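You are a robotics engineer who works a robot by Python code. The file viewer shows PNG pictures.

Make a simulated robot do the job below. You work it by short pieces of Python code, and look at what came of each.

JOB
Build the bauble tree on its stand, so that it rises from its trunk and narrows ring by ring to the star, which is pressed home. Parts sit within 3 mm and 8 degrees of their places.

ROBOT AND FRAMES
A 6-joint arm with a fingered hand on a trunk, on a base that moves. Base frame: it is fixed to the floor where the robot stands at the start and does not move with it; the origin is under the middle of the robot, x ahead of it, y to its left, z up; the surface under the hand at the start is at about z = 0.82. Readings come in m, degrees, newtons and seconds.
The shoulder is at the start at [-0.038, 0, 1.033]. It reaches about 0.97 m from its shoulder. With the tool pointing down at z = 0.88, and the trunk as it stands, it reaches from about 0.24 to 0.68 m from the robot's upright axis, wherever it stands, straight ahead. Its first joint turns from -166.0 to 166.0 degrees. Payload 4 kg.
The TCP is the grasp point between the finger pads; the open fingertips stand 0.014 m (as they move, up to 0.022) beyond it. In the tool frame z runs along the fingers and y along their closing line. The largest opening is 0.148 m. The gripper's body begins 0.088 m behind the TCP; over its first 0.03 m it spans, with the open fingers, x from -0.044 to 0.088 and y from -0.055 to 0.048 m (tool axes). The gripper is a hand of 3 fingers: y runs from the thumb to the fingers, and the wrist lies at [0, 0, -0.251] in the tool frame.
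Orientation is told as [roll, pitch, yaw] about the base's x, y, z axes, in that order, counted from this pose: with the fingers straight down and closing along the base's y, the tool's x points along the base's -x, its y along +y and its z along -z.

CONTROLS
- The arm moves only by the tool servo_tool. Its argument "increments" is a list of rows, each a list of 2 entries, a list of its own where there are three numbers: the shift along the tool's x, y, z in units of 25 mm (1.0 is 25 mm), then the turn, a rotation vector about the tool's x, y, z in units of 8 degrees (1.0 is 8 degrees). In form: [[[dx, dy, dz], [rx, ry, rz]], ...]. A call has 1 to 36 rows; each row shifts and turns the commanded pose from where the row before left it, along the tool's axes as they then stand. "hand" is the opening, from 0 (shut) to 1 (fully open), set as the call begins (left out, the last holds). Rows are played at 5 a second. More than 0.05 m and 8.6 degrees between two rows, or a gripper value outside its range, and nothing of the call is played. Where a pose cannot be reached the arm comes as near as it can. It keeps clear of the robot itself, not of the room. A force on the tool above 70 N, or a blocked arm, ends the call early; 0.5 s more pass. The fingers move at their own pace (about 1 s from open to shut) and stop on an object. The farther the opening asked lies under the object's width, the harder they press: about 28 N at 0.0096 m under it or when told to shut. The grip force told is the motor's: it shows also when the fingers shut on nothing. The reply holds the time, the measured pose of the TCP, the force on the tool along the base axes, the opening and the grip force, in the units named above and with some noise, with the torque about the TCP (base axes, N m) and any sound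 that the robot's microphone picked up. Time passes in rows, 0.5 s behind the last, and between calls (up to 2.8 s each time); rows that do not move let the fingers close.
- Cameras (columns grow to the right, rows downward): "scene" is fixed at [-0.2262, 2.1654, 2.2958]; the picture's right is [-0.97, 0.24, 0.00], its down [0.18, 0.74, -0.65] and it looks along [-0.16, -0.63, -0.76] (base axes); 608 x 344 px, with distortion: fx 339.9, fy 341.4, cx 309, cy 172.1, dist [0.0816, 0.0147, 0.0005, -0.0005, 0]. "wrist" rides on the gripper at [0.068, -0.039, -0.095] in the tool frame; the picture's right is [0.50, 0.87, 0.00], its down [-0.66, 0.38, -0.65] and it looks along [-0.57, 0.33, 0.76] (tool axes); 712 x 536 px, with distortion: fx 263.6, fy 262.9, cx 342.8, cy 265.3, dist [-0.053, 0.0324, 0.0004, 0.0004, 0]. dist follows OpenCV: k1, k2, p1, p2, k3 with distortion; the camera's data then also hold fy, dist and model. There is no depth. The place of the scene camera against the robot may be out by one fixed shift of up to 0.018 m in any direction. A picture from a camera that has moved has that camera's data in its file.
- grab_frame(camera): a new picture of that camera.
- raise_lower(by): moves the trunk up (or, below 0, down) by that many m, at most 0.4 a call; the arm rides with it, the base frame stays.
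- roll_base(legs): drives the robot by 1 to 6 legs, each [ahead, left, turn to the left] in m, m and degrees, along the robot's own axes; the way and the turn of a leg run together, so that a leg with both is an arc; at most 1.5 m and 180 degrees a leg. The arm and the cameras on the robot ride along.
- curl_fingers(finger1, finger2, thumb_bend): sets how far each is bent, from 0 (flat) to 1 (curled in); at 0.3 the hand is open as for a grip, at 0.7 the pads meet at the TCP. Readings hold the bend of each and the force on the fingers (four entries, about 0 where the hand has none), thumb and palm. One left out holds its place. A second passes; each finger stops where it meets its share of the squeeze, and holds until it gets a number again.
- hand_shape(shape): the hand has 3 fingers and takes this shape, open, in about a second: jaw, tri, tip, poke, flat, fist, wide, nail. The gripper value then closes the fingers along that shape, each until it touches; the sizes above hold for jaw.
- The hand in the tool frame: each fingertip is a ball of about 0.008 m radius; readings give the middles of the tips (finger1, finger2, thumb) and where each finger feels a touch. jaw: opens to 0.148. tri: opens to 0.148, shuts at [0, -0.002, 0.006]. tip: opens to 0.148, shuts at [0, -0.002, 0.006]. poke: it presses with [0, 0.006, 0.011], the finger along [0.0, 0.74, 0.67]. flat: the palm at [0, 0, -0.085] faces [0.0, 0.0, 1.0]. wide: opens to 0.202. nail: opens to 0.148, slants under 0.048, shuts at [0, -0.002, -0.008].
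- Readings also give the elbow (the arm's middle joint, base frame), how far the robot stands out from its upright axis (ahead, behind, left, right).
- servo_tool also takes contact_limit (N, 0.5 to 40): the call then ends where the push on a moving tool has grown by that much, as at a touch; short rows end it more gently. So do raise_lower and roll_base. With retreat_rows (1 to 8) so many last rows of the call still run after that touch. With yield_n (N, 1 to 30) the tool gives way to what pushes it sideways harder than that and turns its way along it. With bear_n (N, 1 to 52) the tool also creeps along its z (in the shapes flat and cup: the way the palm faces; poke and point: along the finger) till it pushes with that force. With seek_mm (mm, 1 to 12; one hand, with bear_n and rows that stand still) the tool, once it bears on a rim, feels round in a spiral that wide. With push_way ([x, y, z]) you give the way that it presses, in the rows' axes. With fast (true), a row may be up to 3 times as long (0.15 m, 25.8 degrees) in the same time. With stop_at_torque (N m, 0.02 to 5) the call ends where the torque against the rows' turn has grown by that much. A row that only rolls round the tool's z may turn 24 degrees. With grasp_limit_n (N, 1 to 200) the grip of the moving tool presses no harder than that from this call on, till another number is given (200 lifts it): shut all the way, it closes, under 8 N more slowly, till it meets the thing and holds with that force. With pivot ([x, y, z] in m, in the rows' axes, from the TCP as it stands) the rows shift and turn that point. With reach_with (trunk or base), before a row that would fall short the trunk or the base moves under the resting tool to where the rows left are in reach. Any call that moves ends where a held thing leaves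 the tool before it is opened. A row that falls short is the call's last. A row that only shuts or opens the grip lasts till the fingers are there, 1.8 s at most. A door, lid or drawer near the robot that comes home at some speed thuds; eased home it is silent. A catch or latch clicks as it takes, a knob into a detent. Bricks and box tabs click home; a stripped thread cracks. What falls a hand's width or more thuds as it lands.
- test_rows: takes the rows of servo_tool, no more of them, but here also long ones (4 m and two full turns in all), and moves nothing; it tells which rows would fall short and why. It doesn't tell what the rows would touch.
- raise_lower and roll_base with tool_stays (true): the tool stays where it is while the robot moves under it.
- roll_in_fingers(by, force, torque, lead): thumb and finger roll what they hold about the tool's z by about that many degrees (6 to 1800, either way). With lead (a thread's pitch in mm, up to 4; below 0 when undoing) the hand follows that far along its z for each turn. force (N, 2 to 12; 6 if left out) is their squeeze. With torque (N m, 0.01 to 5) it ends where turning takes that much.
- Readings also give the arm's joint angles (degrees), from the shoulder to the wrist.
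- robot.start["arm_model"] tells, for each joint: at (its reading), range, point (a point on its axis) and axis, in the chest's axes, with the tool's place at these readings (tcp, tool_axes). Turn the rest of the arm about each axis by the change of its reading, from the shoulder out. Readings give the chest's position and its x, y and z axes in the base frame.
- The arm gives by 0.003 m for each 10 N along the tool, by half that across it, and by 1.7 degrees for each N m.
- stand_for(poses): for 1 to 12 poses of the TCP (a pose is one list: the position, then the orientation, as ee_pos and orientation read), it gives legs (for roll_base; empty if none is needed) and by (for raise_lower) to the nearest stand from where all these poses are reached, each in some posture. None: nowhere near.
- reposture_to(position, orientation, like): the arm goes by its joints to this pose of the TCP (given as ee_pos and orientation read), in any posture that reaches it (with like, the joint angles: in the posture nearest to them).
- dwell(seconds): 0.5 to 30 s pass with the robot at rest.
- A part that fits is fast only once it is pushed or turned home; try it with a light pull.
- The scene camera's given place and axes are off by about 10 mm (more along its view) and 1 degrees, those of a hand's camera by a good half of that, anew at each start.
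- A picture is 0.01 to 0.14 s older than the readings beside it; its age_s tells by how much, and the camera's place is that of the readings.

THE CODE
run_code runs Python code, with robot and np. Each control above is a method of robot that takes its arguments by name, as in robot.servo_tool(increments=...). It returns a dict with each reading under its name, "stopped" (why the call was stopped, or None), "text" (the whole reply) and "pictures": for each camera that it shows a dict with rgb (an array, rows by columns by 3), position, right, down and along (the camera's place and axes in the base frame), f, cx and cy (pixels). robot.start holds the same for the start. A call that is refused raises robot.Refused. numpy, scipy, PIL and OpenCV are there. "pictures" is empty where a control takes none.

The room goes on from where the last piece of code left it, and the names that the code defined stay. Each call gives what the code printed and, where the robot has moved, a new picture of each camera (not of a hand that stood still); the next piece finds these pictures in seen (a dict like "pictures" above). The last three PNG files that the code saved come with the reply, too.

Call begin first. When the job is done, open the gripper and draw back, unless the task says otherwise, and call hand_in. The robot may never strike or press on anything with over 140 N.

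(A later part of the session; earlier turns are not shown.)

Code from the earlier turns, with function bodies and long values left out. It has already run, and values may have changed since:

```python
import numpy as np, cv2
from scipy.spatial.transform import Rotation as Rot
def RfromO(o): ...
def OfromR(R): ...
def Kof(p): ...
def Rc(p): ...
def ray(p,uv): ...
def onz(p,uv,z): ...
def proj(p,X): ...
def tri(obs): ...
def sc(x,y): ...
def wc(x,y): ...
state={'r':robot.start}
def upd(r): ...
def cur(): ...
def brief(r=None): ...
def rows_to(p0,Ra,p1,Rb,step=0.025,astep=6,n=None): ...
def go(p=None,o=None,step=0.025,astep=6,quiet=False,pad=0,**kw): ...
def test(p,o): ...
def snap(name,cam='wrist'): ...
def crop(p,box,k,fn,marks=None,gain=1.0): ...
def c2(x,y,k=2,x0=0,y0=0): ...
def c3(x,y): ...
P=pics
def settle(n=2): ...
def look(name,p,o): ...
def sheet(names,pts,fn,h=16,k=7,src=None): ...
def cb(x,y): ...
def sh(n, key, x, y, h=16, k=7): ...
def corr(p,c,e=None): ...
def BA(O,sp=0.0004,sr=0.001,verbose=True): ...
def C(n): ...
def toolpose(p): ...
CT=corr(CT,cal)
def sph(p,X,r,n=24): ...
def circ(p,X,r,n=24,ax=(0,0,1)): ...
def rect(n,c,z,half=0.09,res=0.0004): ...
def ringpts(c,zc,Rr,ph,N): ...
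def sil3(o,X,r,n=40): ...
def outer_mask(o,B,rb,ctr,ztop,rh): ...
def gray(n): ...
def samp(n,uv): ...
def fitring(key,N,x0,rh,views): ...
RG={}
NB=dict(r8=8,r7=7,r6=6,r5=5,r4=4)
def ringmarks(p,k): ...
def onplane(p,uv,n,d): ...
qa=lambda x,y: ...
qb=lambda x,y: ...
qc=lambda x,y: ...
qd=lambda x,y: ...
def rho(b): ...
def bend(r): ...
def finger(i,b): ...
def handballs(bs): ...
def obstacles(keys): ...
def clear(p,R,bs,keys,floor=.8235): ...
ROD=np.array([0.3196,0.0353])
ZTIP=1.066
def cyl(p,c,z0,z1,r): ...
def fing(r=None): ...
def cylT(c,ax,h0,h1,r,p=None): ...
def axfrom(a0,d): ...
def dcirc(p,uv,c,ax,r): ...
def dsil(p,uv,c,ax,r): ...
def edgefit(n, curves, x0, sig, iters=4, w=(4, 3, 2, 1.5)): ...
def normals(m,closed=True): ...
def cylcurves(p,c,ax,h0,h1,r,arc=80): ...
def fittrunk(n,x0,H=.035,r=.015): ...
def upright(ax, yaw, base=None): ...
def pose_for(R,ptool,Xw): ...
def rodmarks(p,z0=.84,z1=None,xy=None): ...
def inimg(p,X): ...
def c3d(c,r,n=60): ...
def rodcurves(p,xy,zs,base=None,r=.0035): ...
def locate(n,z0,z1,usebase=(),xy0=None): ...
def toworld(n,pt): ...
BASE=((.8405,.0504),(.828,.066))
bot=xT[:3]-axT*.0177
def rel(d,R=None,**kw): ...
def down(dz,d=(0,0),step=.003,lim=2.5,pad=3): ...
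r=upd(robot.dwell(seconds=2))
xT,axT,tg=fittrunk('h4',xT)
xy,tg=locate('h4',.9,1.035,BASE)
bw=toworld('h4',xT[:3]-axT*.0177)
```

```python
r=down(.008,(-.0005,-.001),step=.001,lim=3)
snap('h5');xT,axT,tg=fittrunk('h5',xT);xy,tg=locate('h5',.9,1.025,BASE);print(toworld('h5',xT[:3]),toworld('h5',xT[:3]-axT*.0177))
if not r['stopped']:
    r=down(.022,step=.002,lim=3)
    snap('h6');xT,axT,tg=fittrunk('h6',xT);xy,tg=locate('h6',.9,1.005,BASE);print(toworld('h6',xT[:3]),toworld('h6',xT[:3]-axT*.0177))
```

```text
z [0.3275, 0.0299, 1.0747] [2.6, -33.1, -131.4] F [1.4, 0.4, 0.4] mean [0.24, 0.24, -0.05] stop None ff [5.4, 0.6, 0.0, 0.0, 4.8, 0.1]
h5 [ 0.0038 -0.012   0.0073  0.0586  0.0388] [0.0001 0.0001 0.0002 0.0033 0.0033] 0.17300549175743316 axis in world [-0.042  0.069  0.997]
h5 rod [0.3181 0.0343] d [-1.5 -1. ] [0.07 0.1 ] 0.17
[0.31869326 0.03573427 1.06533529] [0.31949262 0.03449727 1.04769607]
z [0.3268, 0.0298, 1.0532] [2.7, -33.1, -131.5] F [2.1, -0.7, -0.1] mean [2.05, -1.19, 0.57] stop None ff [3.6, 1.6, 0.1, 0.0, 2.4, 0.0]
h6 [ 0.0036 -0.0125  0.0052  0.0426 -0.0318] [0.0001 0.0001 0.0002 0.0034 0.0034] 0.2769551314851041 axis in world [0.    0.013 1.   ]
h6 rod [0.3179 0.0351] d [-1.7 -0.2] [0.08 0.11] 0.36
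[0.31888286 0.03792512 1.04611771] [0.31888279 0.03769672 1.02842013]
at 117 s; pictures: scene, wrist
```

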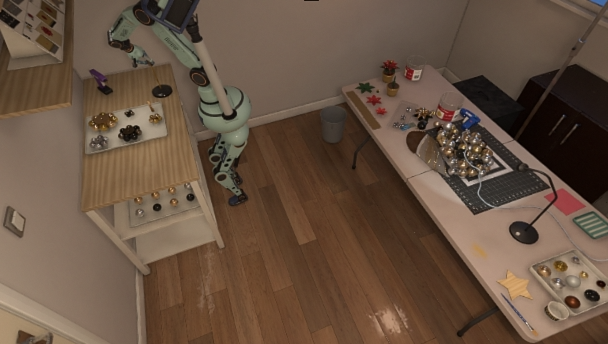

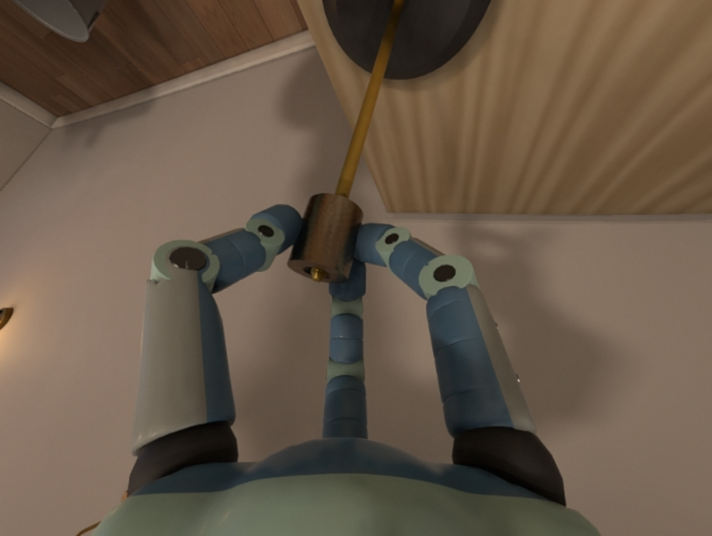

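```python
def mf():
    r=state['r'];return np.array(r.get('mean force',r['force']))
def slide(ztarget,dz=.012,lim=3.5,k=.0004,fz=2.0,F0=np.zeros(3)):
    while cur()[0][2]>ztarget+.001:
        F=mf()-F0;d=np.clip(F[:2]*k,-.001,.001) if np.linalg.norm(F[:2])>.6 else np.zeros(2)
        r=down(min(dz,cur()[0][2]-ztarget),d,step=.004,lim=lim)
        if r['stopped']:
            r=settle(4);F=mf()-F0;print('  rest',F)
            if F[2]>fz or np.linalg.norm(F[:2])>4.5: return False
        elif (mf()-F0)[2]>fz+1: return False
    return True
rel([.0008,-.0005,0],pad=3,quiet=True);print(mf())
print(slide(.995));snap('h7')
crop('h7',(200,100,500,536),3,'a.png',gain=1.5)
```

```text
[ 2.23 -1.03  0.31]
z [0.329, 0.0298, 1.04] [2.6, -33.1, -131.4] F [-0.2, -0.1, -0.7] mean [0.9, -0.72, 0.13] stop None ff [4.2, 0.9, 0.0, 0.1, 4.8, 0.1]
z [0.3294, 0.0296, 1.028] [2.6, -33.1, -131.4] F [0.0, -0.4, -0.6] mean [0.11, -0.42, 0.02] stop None ff [4.1, 0.8, 0.1, 0.0, 4.6, 0.1]
z [0.3279, 0.0284, 1.0164] [2.6, -33.1, -131.4] F [0.2, 0.4, -0.6] mean [-0.19, 0.01, -0.28] stop None ff [4.0, 0.8, 0.0, 0.0, 4.6, 0.0]
z [0.3296, 0.0298, 1.0044] [2.6, -33.1, -131.4] F [0.0, -1.0, 0.1] mean [0.46, -0.78, -0.07] stop None ff [4.4, 1.0, 0.1, 0.1, 4.6, 0.1]
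z [0.3297, 0.0295, 0.9962] [2.6, -33.1, -131.4] F [-0.8, -0.1, -0.3] mean [0.04, -0.22, -0.59] stop None ff [4.1, 0.9, 0.0, 0.0, 4.8, 0.0]
z [0.3295, 0.0288, 0.9947] [2.6, -33.1, -131.4] F [-0.5, -0.9, -0.4] mean [-0.69, -0.54, -0.22] stop None ff [4.0, 0.7, 0.0, 0.1, 4.9, 0.0]
True
at 126 s; pictures: scene, wrist, a.png
```

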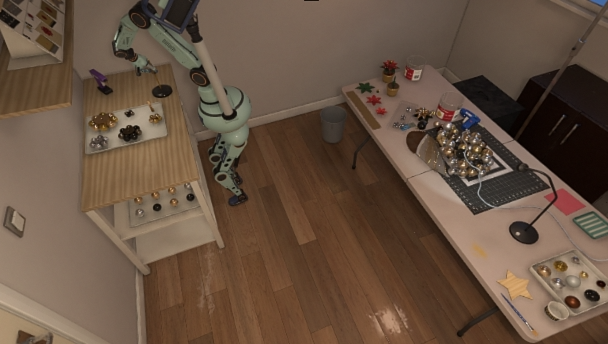

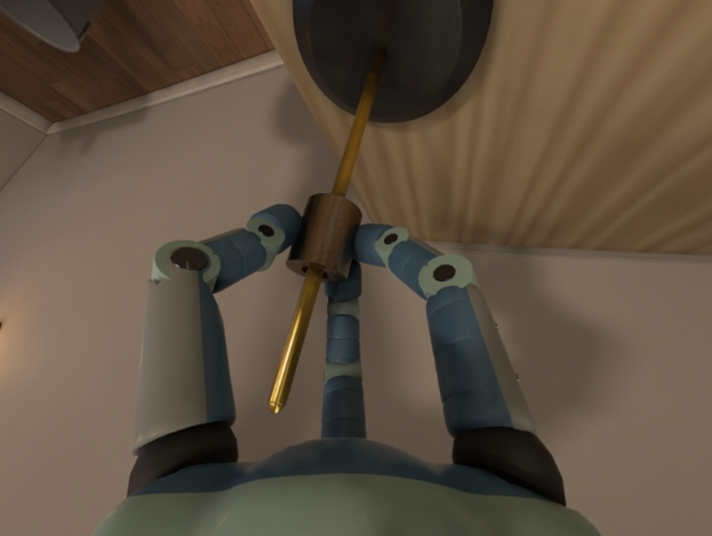

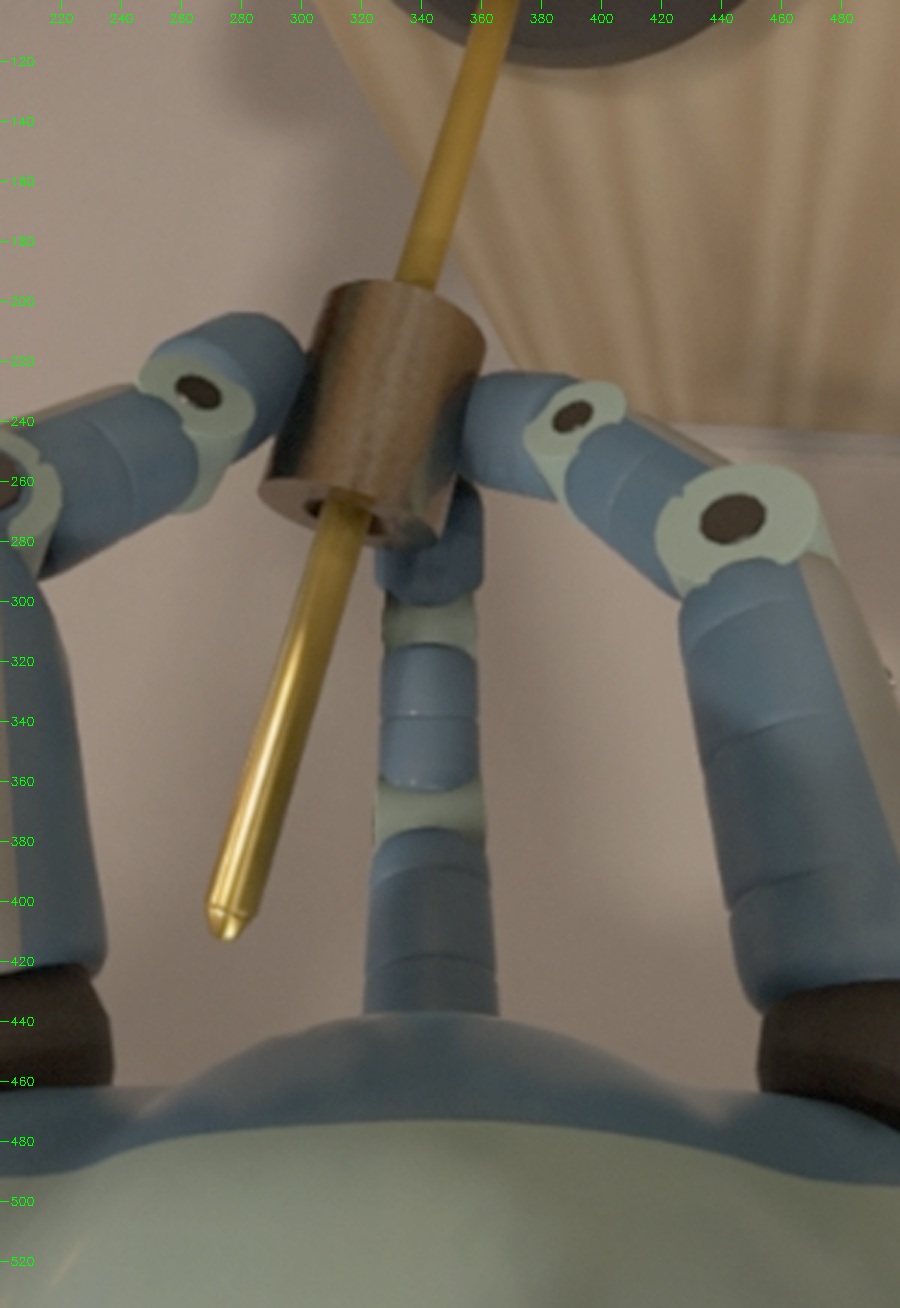

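```python
ok=slide(.875,lim=3);print(ok);snap('h8')
xT,axT,tg=fittrunk('h8',xT);print(toworld('h8',xT[:3]-axT*.0177))
crop('h8',(200,100,500,400),4,'a.png',gain=1.5)
```

```text
z [0.3298, 0.0289, 0.9829] [2.6, -33.1, -131.4] F [-0.2, 0.5, 0.8] mean [-0.48, 0.31, -0.13] stop None ff [4.1, 0.7, 0.0, 0.0, 4.8, 0.0]
z [0.3304, 0.027, 0.9702] [2.6, -33.1, -131.4] F [0.1, 0.6, 0.2] mean [-0.2, -0.16, -0.11] stop None ff [4.1, 0.6, 0.1, 0.0, 4.5, 0.0]
z [0.3294, 0.0296, 0.9582] [2.6, -33.1, -131.4] F [-0.3, 0.4, -0.4] mean [-0.22, -0.29, -0.23] stop None ff [4.1, 1.0, 0.0, 0.0, 4.7, 0.1]
z [0.3302, 0.029, 0.9464] [2.6, -33.1, -131.4] F [0.1, -0.3, -0.3] mean [-0.21, -0.35, -0.09] stop None ff [4.0, 0.7, 0.0, 0.0, 4.7, 0.0]
z [0.3298, 0.0284, 0.9347] [2.6, -33.1, -131.4] F [0.5, 0.2, 0.2] mean [-0.49, -0.3, -0.05] stop None ff [4.1, 0.9, 0.0, 0.0, 4.7, 0.0]
z [0.3292, 0.0284, 0.9223] [2.6, -33.1, -131.4] F [-0.3, -0.7, 0.5] mean [0.16, -0.53, -0.18] stop None ff [4.0, 0.8, 0.0, 0.1, 4.6, 0.0]
z [0.3301, 0.0299, 0.9103] [2.6, -33.1, -131.4] F [-0.6, -1.2, 0.0] mean [0.19, -0.2, -0.2] stop None ff [4.1, 0.9, 0.0, 0.1, 4.5, 0.1]
z [0.3291, 0.0286, 0.899] [2.6, -33.1, -131.4] F [0.5, -0.5, 0.3] mean [-0.19, -0.47, -0.16] stop None ff [4.0, 0.8, 0.0, 0.1, 4.5, 0.0]
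z [0.3295, 0.0295, 0.8873] [2.6, -33.1, -131.4] F [-0.9, -0.8, 0.5] mean [-0.04, -0.15, 0.16] stop None ff [4.1, 0.9, 0.0, 0.0, 4.5, 0.0]
z [0.3291, 0.0296, 0.874] [2.6, -33.1, -131.4] F [0.2, -0.2, 0.4] mean [-0.19, -0.31, -0.19] stop None ff [4.0, 0.9, 0.0, 0.0, 4.4, 0.1]
True
h8 [ 0.0031 -0.0129  0.0051  0.0335 -0.042 ] [0.0001 0.0001 0.0002 0.0044 0.0033] 0.22338374072868578 axis in world [ 0.004 -0.002  1.   ]
[0.31938481 0.03658283 0.85000002]
at 141 s; pictures: scene, wrist, a.png
```

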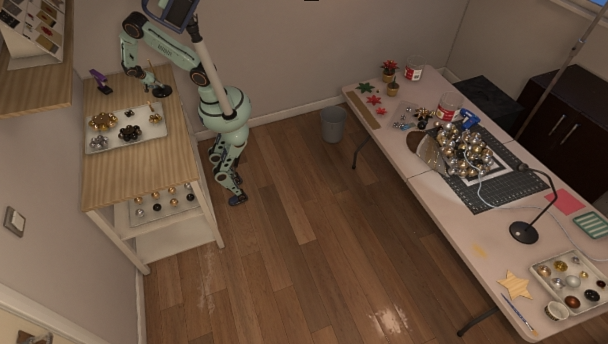

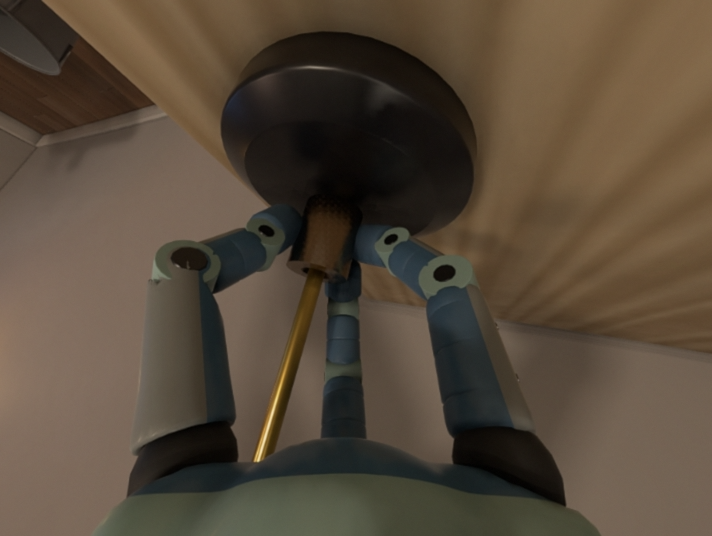

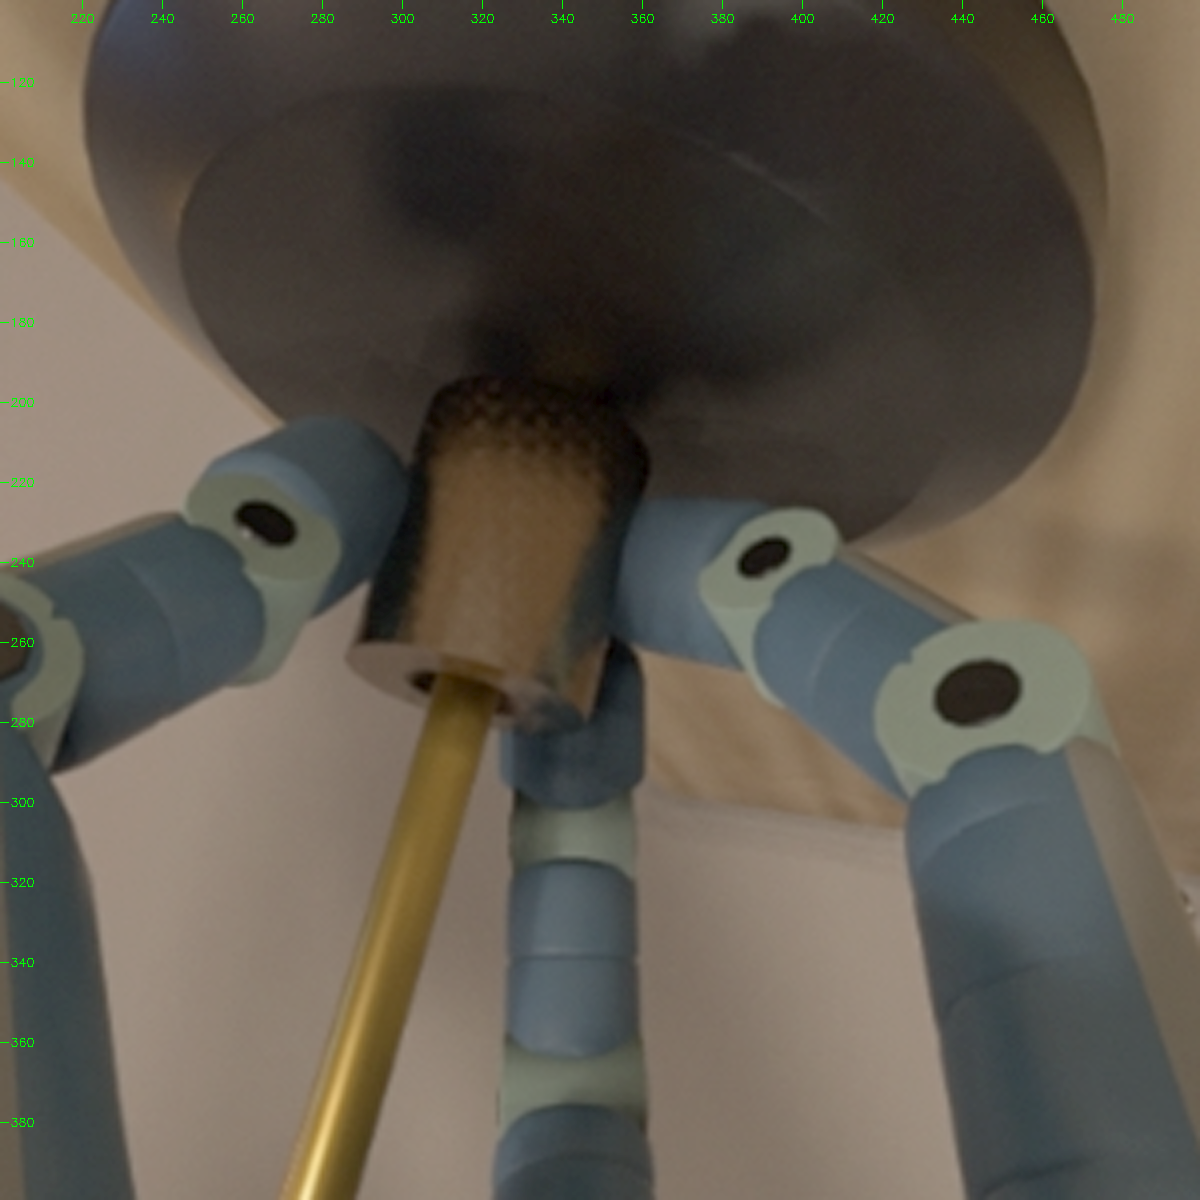

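```python
r=down(.013,step=.0015,lim=2);r=settle(4);print(mf(),r['ee_pos']);snap('h9')
xT,axT,tg=fittrunk('h9',xT);print(toworld('h9',xT[:3]-axT*.0177))
r=upd(robot.curl_fingers(thumb_bend=.42));fing();print(mf())
p,R=cur();yt=R[:,1].copy();yt[2]=0;h=-R[:,2].copy();h[2]=0;h/=np.linalg.norm(h)
rel(yt*.011+[0,0,.004],step=.004,contact_limit=4,pad=1);fing();snap('h10')
crop('h10',(200,100,500,400),4,'a.png',gain=1.5)
```

```text
z [0.3288, 0.031, 0.8697] [2.6, -33.1, -131.4] F [-1.4, -1.8, -1.1] mean None stop stopped in row 5: the force on the tool changed by as much as was asked; the commanded pose now lies on the row's line, as far along as the tool got ff [4.1, 1.1, 0.1, 0.0, 4.4, 0.0]
[-0.24 -0.87 -0.89] [0.3288, 0.031, 0.8698]
h9 [ 0.0028 -0.0125  0.0057  0.0314 -0.0545] [0.0002 0.0001 0.0002 0.0039 0.0038] 0.23849568346143232 axis in world [ 0.012 -0.012  1.   ]
[0.31937815 0.03552494 0.84528387]
bend [0.69, 0.69, 0.47] tips [[0.0094, 0.0049, 0.0059], [-0.0091, 0.0042, 0.006], [0.0008, -0.0563, 0.0062]] ff [2.8, 1.7, 0.0, 0.0, 0.0, 0.1] gf 2.1 {'touch': [[0.0068, -0.0009, 0.0066], [-0.0055, -0.002, 0.0031], None]}
[ 1.96 -2.11 -0.42]
t 145.1 pos [0.3362, 0.0265, 0.8721] ori [2.6, -33.2, -131.4] F [1.2, 0.1, -0.2] T [0.03, 0.05, -0.03] open 0.0473 gf 1.0 stop stopped in row 3: the held thing left the tool; the commanded pose is now the measured one
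bend [0.71, 0.69, 0.43] tips [[0.0053, 0.0004, 0.005], [-0.0096, 0.005, 0.0056], [-0.0001, -0.0599, 0.0054]] ff [1.3, 0.0, 0.0, 0.0, 0.1, 0.0] gf 1.0 {'touch': [[0.004, -0.0043, 0.0047], None, None]}
at 145 s; pictures: scene, wrist, a.png
```

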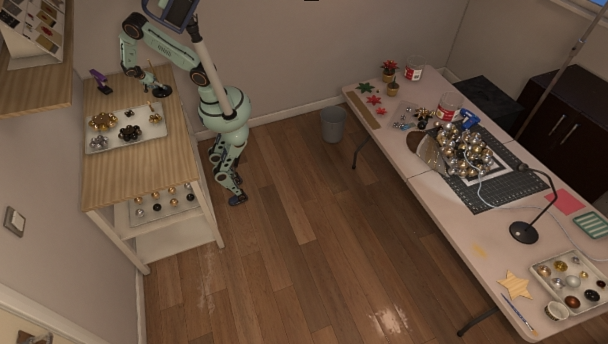

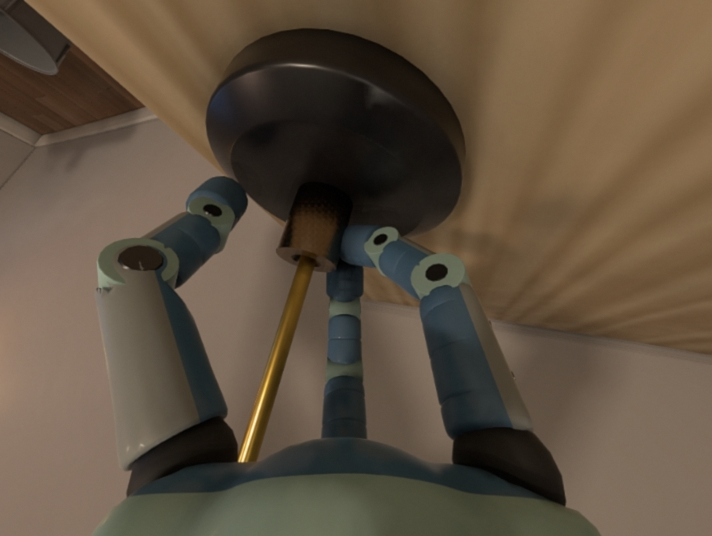

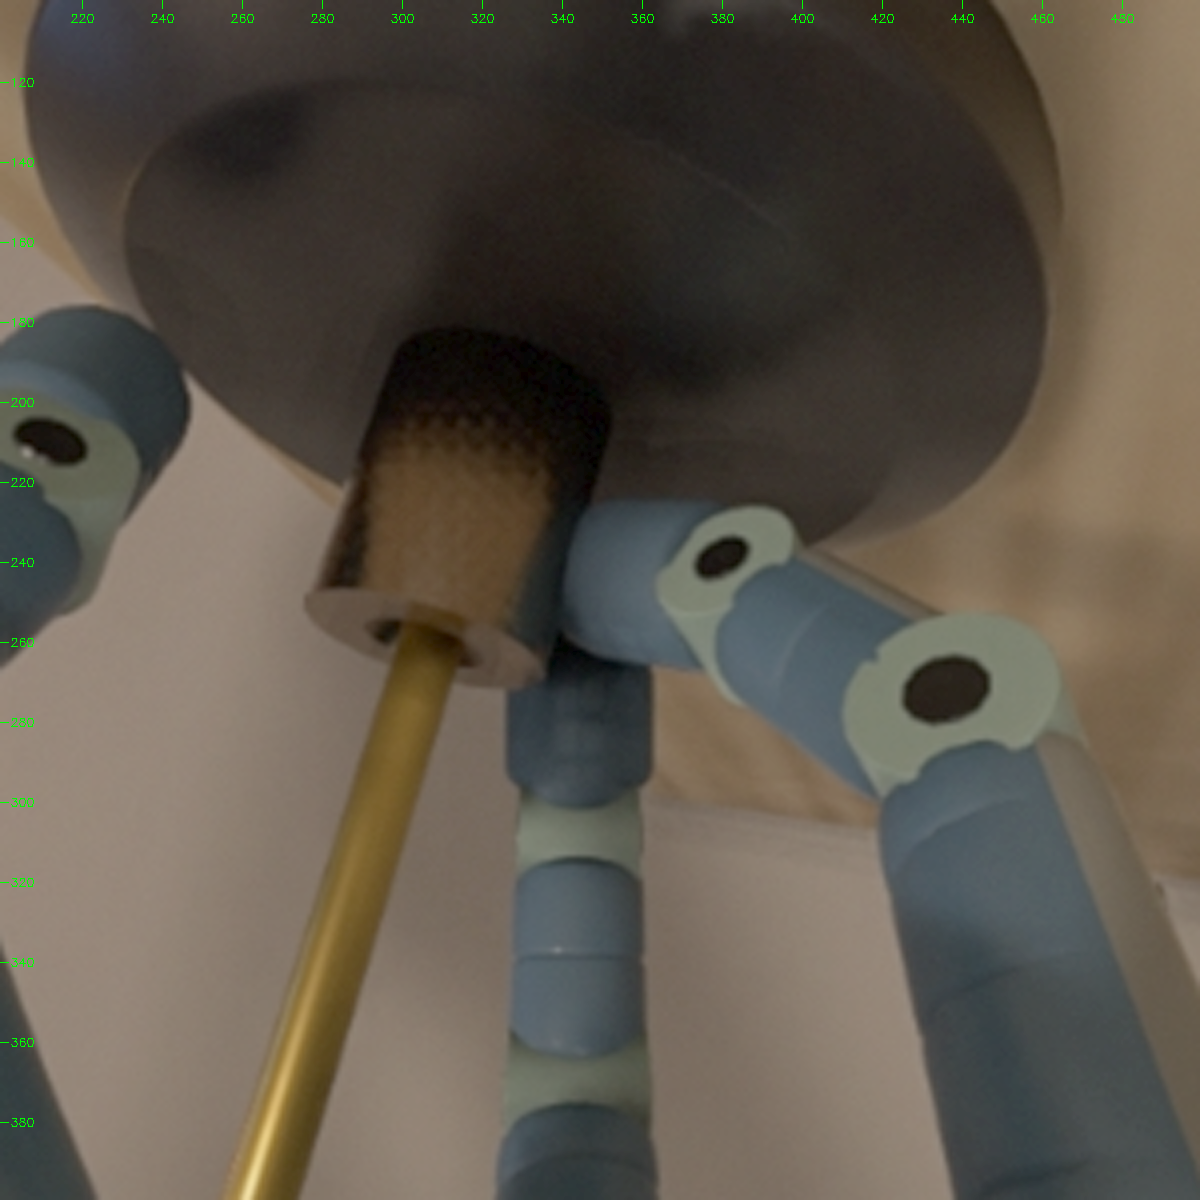

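```python
r=upd(robot.curl_fingers(finger1=.67,finger2=.67));fing()
rel(yt*.004+h*.003+[0,0,.003],step=.004,contact_limit=4,pad=1);fing()
rel(h*.05+[0,0,.02],step=.008,contact_limit=4,pad=2);fing();snap('h11')
crop('h11',(180,40,500,400),3,'a.png',marks=cyl(C('h11'),ROD,.8405,.876,.015),gain=1.5)
```

```text
bend [0.68, 0.67, 0.43] tips [[0.0101, 0.0056, 0.005], [-0.0115, 0.0071, 0.0056], [-0.0001, -0.0599, 0.0054]] ff [0.0, 0.0, 0.1, 0.0, 0.1, 0.0] gf 0.2 {}
t 146.8 pos [0.3383, 0.0265, 0.8756] ori [2.6, -33.2, -131.4] F [0.5, 0.6, -0.3] T [-0.01, 0.0, -0.02] open 0.0526 gf 0.1 stop None
bend [0.68, 0.67, 0.43] tips [[0.0113, 0.0059, 0.0047], [-0.0115, 0.0071, 0.0056], [-0.0001, -0.0599, 0.0054]] ff [0.1, 0.1, 0.0, 0.0, 0.0, 0.1] gf 0.1 {}
t 149.5 pos [0.3688, 0.0683, 0.8971] ori [2.6, -33.2, -131.4] F [0.1, -0.7, -0.2] T [-0.03, 0.0, 0.01] open 0.0526 gf 0.0 stop None
bend [0.68, 0.67, 0.44] tips [[0.0113, 0.0059, 0.0047], [-0.0115, 0.0071, 0.0056], [-0.0001, -0.0599, 0.0054]] ff [0.1, 0.0, 0.0, 0.0, 0.0, 0.0] gf 0.0 {}
at 150 s; pictures: scene, wrist, a.png
```

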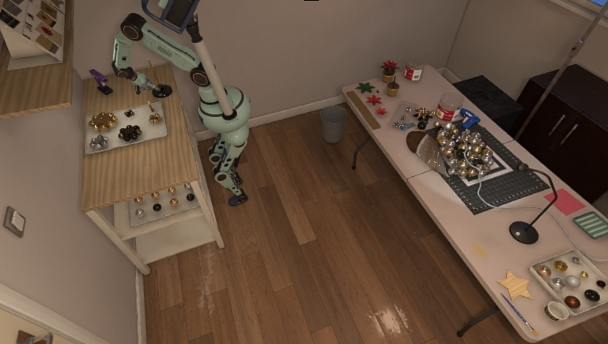

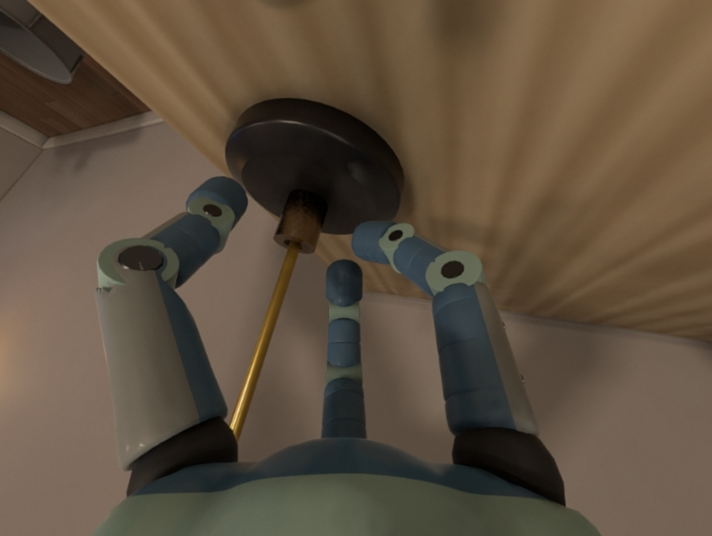

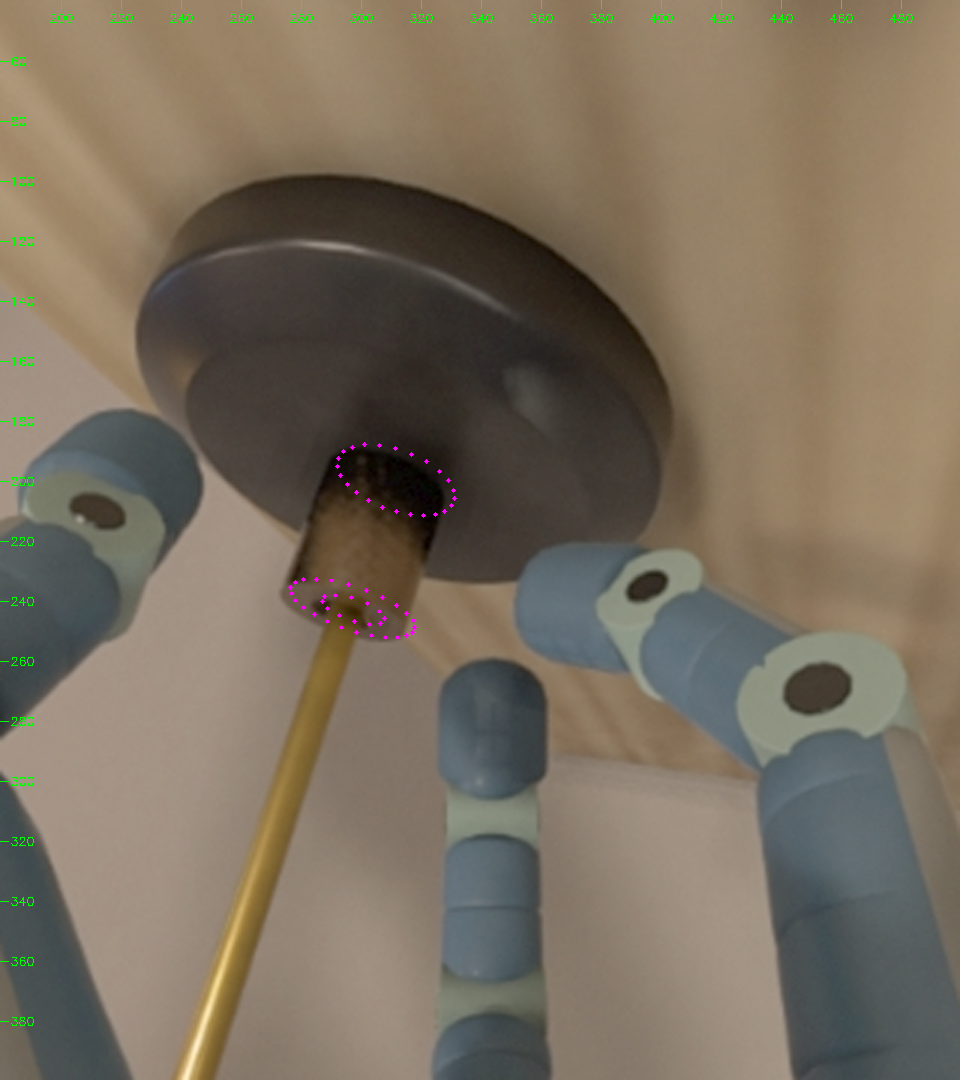

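```python
rel([.05,.02,.10],step=.015)
def ringgrip(c,zf,az,th,yc):
    # tool pose: +y of the tool along azimuth az, leaning th towards the thumb; tool point (0,yc,.006) at (c,zf)
    R=RfromO([0,0,az-90])@Rot.from_euler('x',-th,degrees=True).as_matrix()
    return np.r_[c[:2],zf]-R@np.array([0,yc,.006]),R
p8,R8=ringgrip(RG['r8'],.8465,RG['r8'][5]-22.5,11,.041);print(p8,OfromR(R8),'up in tool',R8.T@[0,0,1])
print(clear(p8,R8,(.17,.17,.5),['star','r5','r4','r7','r8','r6']));print(clear(p8,R8,(.3,.3,.58),['r8']))
go([0.50,0.22,0.98],R8,step=.02)
r=upd(robot.curl_fingers(finger1=.17,finger2=.17,thumb_bend=.5))
look('i1',p8+[0,0,.08],R8);fing();print(state['r']['elbow'])
crop('i1',(150,0,650,400),3,'a.png',marks=ringmarks(C('i1'),'r8'),gain=1.2)
```

```text
t 151.5 pos [0.4198, 0.0872, 0.9952] ori [2.6, -33.2, -131.4] F [0.1, -0.3, 0.3] T [0.01, 0.01, 0.0] open 0.0526 gf 0.1 stop None
[0.60449978 0.30705408 0.84456659] [  11.            0.         -104.24004152] up in tool [ 0.          0.190809   -0.98162718]
[(('f3', 'floor'), -2.5), (('f2', 'r8'), 6.6), (('f1', 'r8'), 6.6), (('f3', 'r8'), 10.6), (('f1', 'floor'), 23.4), (('f2', 'floor'), 23.4)]
[(('f2', 'r8'), -2.9), (('f1', 'r8'), -2.9), (('f3', 'r8'), 0.2), (('f3', 'floor'), 0.3), (('f1', 'floor'), 14.0), (('f2', 'floor'), 14.0)]
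t 153.6 pos [0.4975, 0.2213, 0.9806] ori [11.3, 0.0, -104.2] F [0.2, 0.7, -0.3] T [-0.01, -0.01, 0.01] open 0.0526 gf 0.1 stop None
i1 [0.6044, 0.3068, 0.9237] [10.7, -0.1, -104.4] [12.0, 38.5, 0.0, 86.1, -1.0, 37.9, 11.0]
bend [0.32, 0.31, 0.5] tips [[0.0676, 0.0389, 0.0064], [-0.0691, 0.0394, 0.0069], [0.0009, -0.0435, 0.0067]] ff [0.1, 0.0, 0.1, 0.0, 0.1, 0.0] gf 0.0 {}
[0.2742, 0.3449, 1.3707]
at 157 s; pictures: scene, wrist, a.png
```

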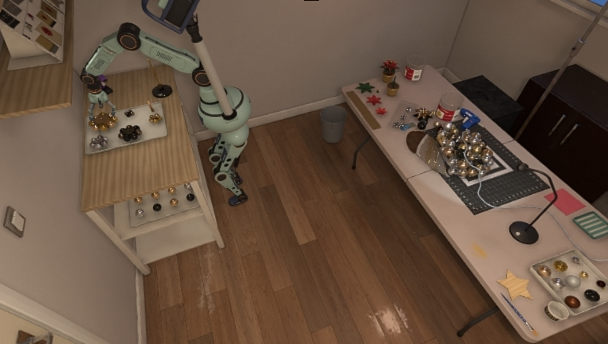

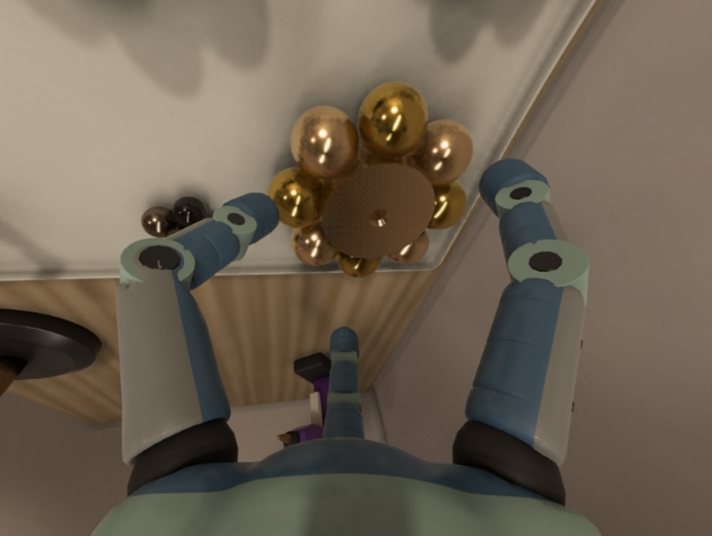

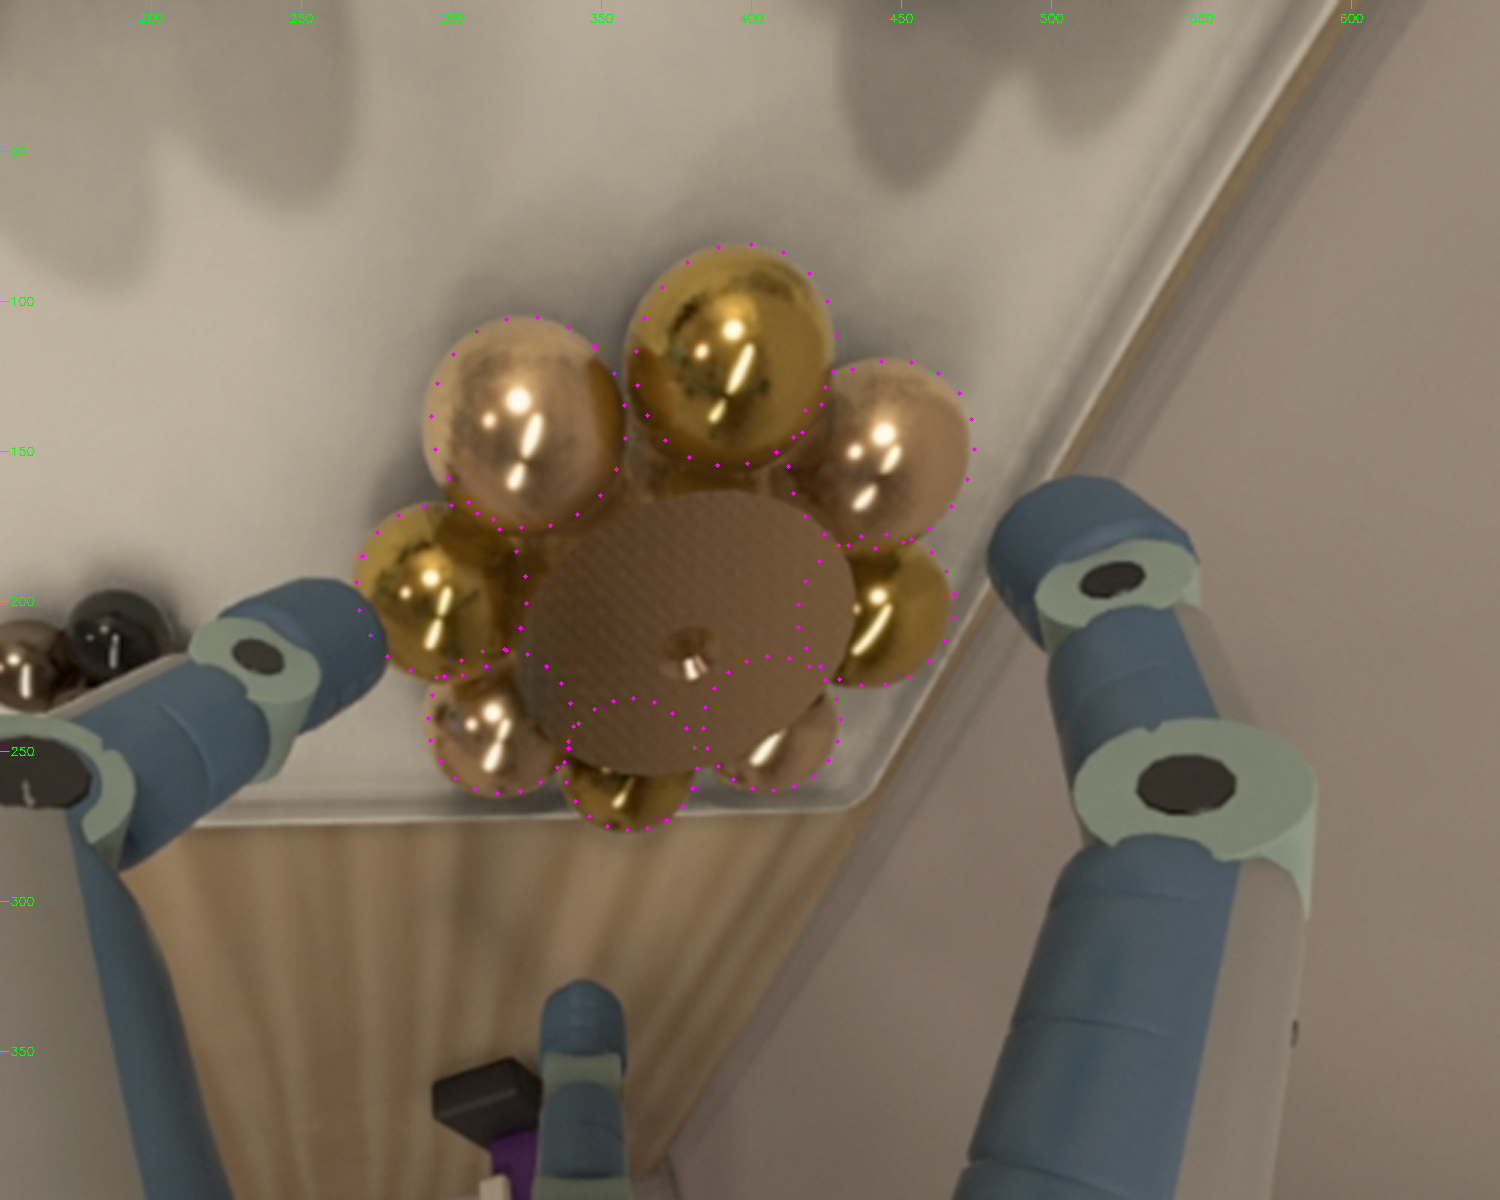

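```python
r=upd(robot.curl_fingers(finger1=.17,finger2=.17,thumb_bend=.54));fing();settle(2);fing();snap('i2')
def ringframe(ax,ref):
    e1=ref-ax*(ref@ax);e1=e1/np.linalg.norm(e1);return e1,np.cross(ax,e1)
def ringmodel(c,ax,ref,ph,N,Rr):
    e1,e2=ringframe(ax,ref);a=np.radians(ph)+np.arange(N)*2*np.pi/N
    return c+Rr*(np.outer(np.cos(a),e1)+np.outer(np.sin(a),e2))
def fingermask(p,S,bs,pose):
    # True where the sight line to S is clear of the fingers
    o=p['position'];D=S-o;L=np.linalg.norm(D,axis=1);D=D/L[:,None];ok=np.ones(len(S),bool)
    for i,b in enumerate(bs):
        for a,r in finger(i,b):
            a=pose[0]+pose[1]@a;ok&=~((np.linalg.norm(np.cross(D,a-o),axis=1)<r+.003)&(D@(a-o)<L+.012))
    return ok
def ringfit(n,p,key,c0,ax0,ref,ph0,geo,bs,pose,sig=(.002,.002,.002,.05,.05,3),gsig=None,w=(4,3,2,1.5)):
    N=NB[key];o=p['position'];geo=np.array(geo)
    def un(x): 
        g=x[6:] if len(x)>6 else geo
        return x[:3],axfrom(ax0,x[3:5]),x[5],g
    def pts(x):
        c,ax,ph,(Rr,rb,hh,rh)=un(x);B=ringmodel(c,ax,ref,ph,N,Rr);e1,e2=ringframe(ax,ref);t=np.linspace(0,2*np.pi,60,endpoint=False)
        return [sil3(o,b,rb) for b in B]+[c+ax*hh+rh*(np.outer(np.cos(t),e1)+np.outer(np.sin(t),e2))],B
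    x0=np.r_[c0,0,0,ph0]
    if gsig is not None: x0=np.r_[x0,geo];sig=list(sig)+list(gsig)
    S,B=pts(x0);M=[];Rr,rb,hh,rh=geo
    for i,s in enumerate(S):
        D=s-o;D/=np.linalg.norm(D,axis=1)[:,None];ok=fingermask(p,s,bs,pose)&inimg(p,s)
        if i<N:
            for j,b2 in enumerate(B):
                if j!=i: ok&=np.linalg.norm(np.cross(D,b2-o),axis=1)>rb*1.08
            for h_ in np.linspace(-hh,hh,6):
                H=o+D*(((c0+ax0*h_-o)@ax0)/(D@ax0))[:,None];ok&=np.linalg.norm(H-c0-ax0*h_,axis=1)>rh*1.08
        M.append(ok)
    def curves(x):
        ms=[proj(p,s) for s in pts(x)[0]];return np.vstack([m[k] for m,k in zip(ms,M)]),np.vstack([normals(m)[k] for m,k in zip(ms,M)])
    x,sd,tg,e=edgefit(n,curves,x0,sig,w=w);c,ax,ph,g=un(x)
    print(n,key,'c',c.round(4),'ax',ax.round(3),'ph',round(ph,1),'geo',np.round(g,4),'sd',(sd[:3]*1000).round(2),'res',round(e,2),len(tg))
    return c,ax,ph,g,curves(x)[0]
def axfrom(a0,d):
    e1=np.cross(a0,[0.2,1,0.]);e1/=np.linalg.norm(e1);e2=np.cross(a0,e1);a=a0+d[0]*e1+d[1]*e2;return a/np.linalg.norm(a)
UZ=np.array([0,0,1.]);EX=np.array([1.,0,0]);GEO={}
c,ax,ph,GEO['r8'],m=ringfit('i2',C('i2'),'r8',RG['r8'][:3],UZ,EX,RG['r8'][5],[.059,.0208,.0222,.039],state['r']['bend'],toolpose(P['i2']),sig=(.002,.002,.0003,.003,.003,3),gsig=(.001,.001,.002,.002))
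crop('i2',(250,60,500,300),5,'a.png',marks=m,gain=1.2)
```

```text
bend [0.18, 0.17, 0.54] tips [[0.0835, 0.0484, -0.0015], [-0.0839, 0.0478, -0.0018], [0.0, -0.0322, 0.0028]] ff [0.0, 0.0, 0.1, 0.0, 0.1, 0.0] gf 0.1 {}
bend [0.17, 0.17, 0.54] tips [[0.0837, 0.0478, -0.0017], [-0.0839, 0.0478, -0.0018], [0.0, -0.0314, 0.0026]] ff [0.1, 0.0, 0.1, 0.1, 0.1, 0.0] gf 0.1 {}
i2 r8 c [0.6432 0.2964 0.8443] ax [ 0.007 -0.003  1.   ] ph 8.4 geo [0.0579 0.0217 0.0223 0.0414] sd [0.15 0.18 0.3 ] res 0.24 192
at 159 s; pictures: scene, wrist, a.png
```

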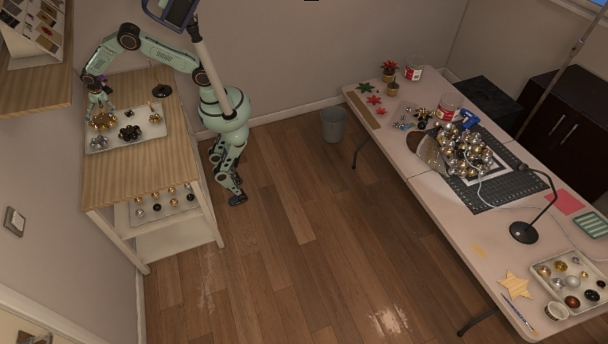

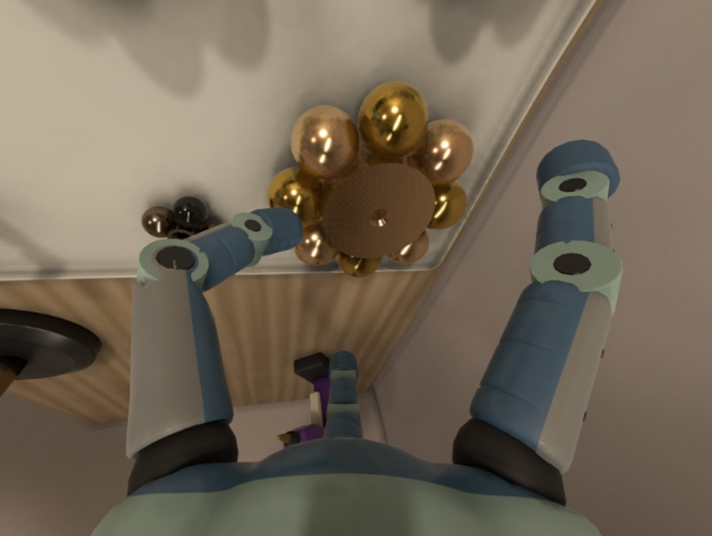

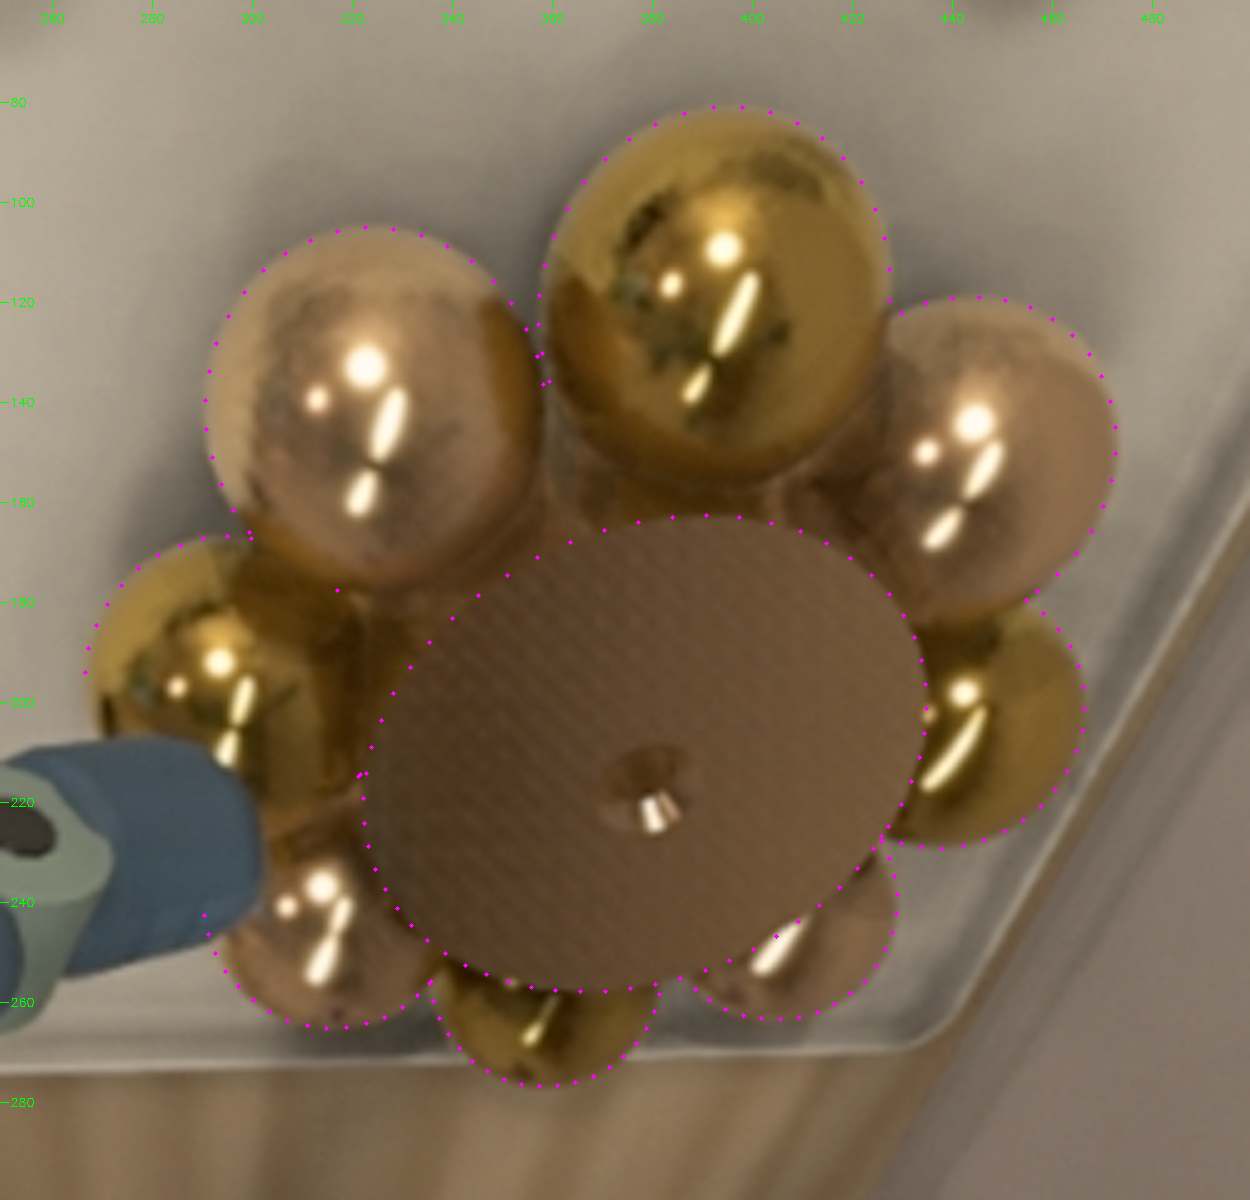

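```python
RG['r8']=np.r_[c[:2],.845,GEO['r8'][:2],ph]
r=upd(robot.curl_fingers(thumb_bend=.5));fing()
p8,R8=ringgrip(RG['r8'],.8485,RG['r8'][5]-22.5,10,.0425)
def goc(p,R,**kw):
    # like go, but measured from the camera's pose
    q=snap('_');p0,Ra=toolpose(q);pe,Re=cur()
    return go(pe+(np.array(p)-p0),R@Ra.T@Re,**kw)
goc(p8+[0,0,.035],R8,step=.012,contact_limit=4,pad=1)
r=goc(p8,R8,step=.004,contact_limit=3.5,pad=3);fing();print(mf());snap('i3')
pp,RR=toolpose(P['i3']);print(pp-p8)
def w2t(n,X): p,R=toolpose(P[n]);return R.T@(np.array(X)-p)
def v2t(n,v): return toolpose(P[n])[1].T@np.array(v,float)
I3=(np.zeros(3),np.eye(3));EYt=np.array([0,1.,0])
c8,a8,ph8,_,m=ringfit('i3',CT,'r8',w2t('i3',RG['r8'][:3]),v2t('i3',UZ),EYt,22.5,GEO['r8'],state['r']['bend'],I3)
crop('i3',(230,130,580,430),4,'a.png',marks=m,gain=1.2)
```

```text
bend [0.17, 0.17, 0.5] tips [[0.0837, 0.0478, -0.0017], [-0.0839, 0.0478, -0.0018], [0.0004, -0.0379, 0.0029]] ff [0.0, 0.1, 0.1, 0.0, 0.0, 0.1] gf 0.1 {}
t 161.8 pos [0.6017, 0.309, 0.8824] ori [10.3, -0.2, -104.3] F [-0.5, -0.6, 0.0] T [-0.03, 0.04, 0.0] open 0.1053 gf 0.1 stop None
t 164.4 pos [0.6025, 0.3064, 0.8484] ori [9.7, 0.3, -104.3] F [0.3, 0.6, -0.7] T [-0.03, 0.02, 0.03] open 0.1053 gf 0.0 stop None
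bend [0.17, 0.17, 0.5] tips [[0.0837, 0.0478, -0.0017], [-0.0839, 0.0478, -0.0018], [0.0004, -0.0379, 0.0029]] ff [0.0, 0.0, 0.0, 0.0, 0.1, 0.0] gf 0.0 {}
[ 0.11 -0.02 -0.07]
[ 0.00162987 -0.00261904  0.00044714]
i3 r8 c [0.003  0.0401 0.0092] ax [ 0.002  0.174 -0.985] ph 22.6 geo [0.0579 0.0217 0.0223 0.0414] sd [0.05 0.05 0.06] res 0.22 133
at 164 s; pictures: scene, wrist, a.png
```

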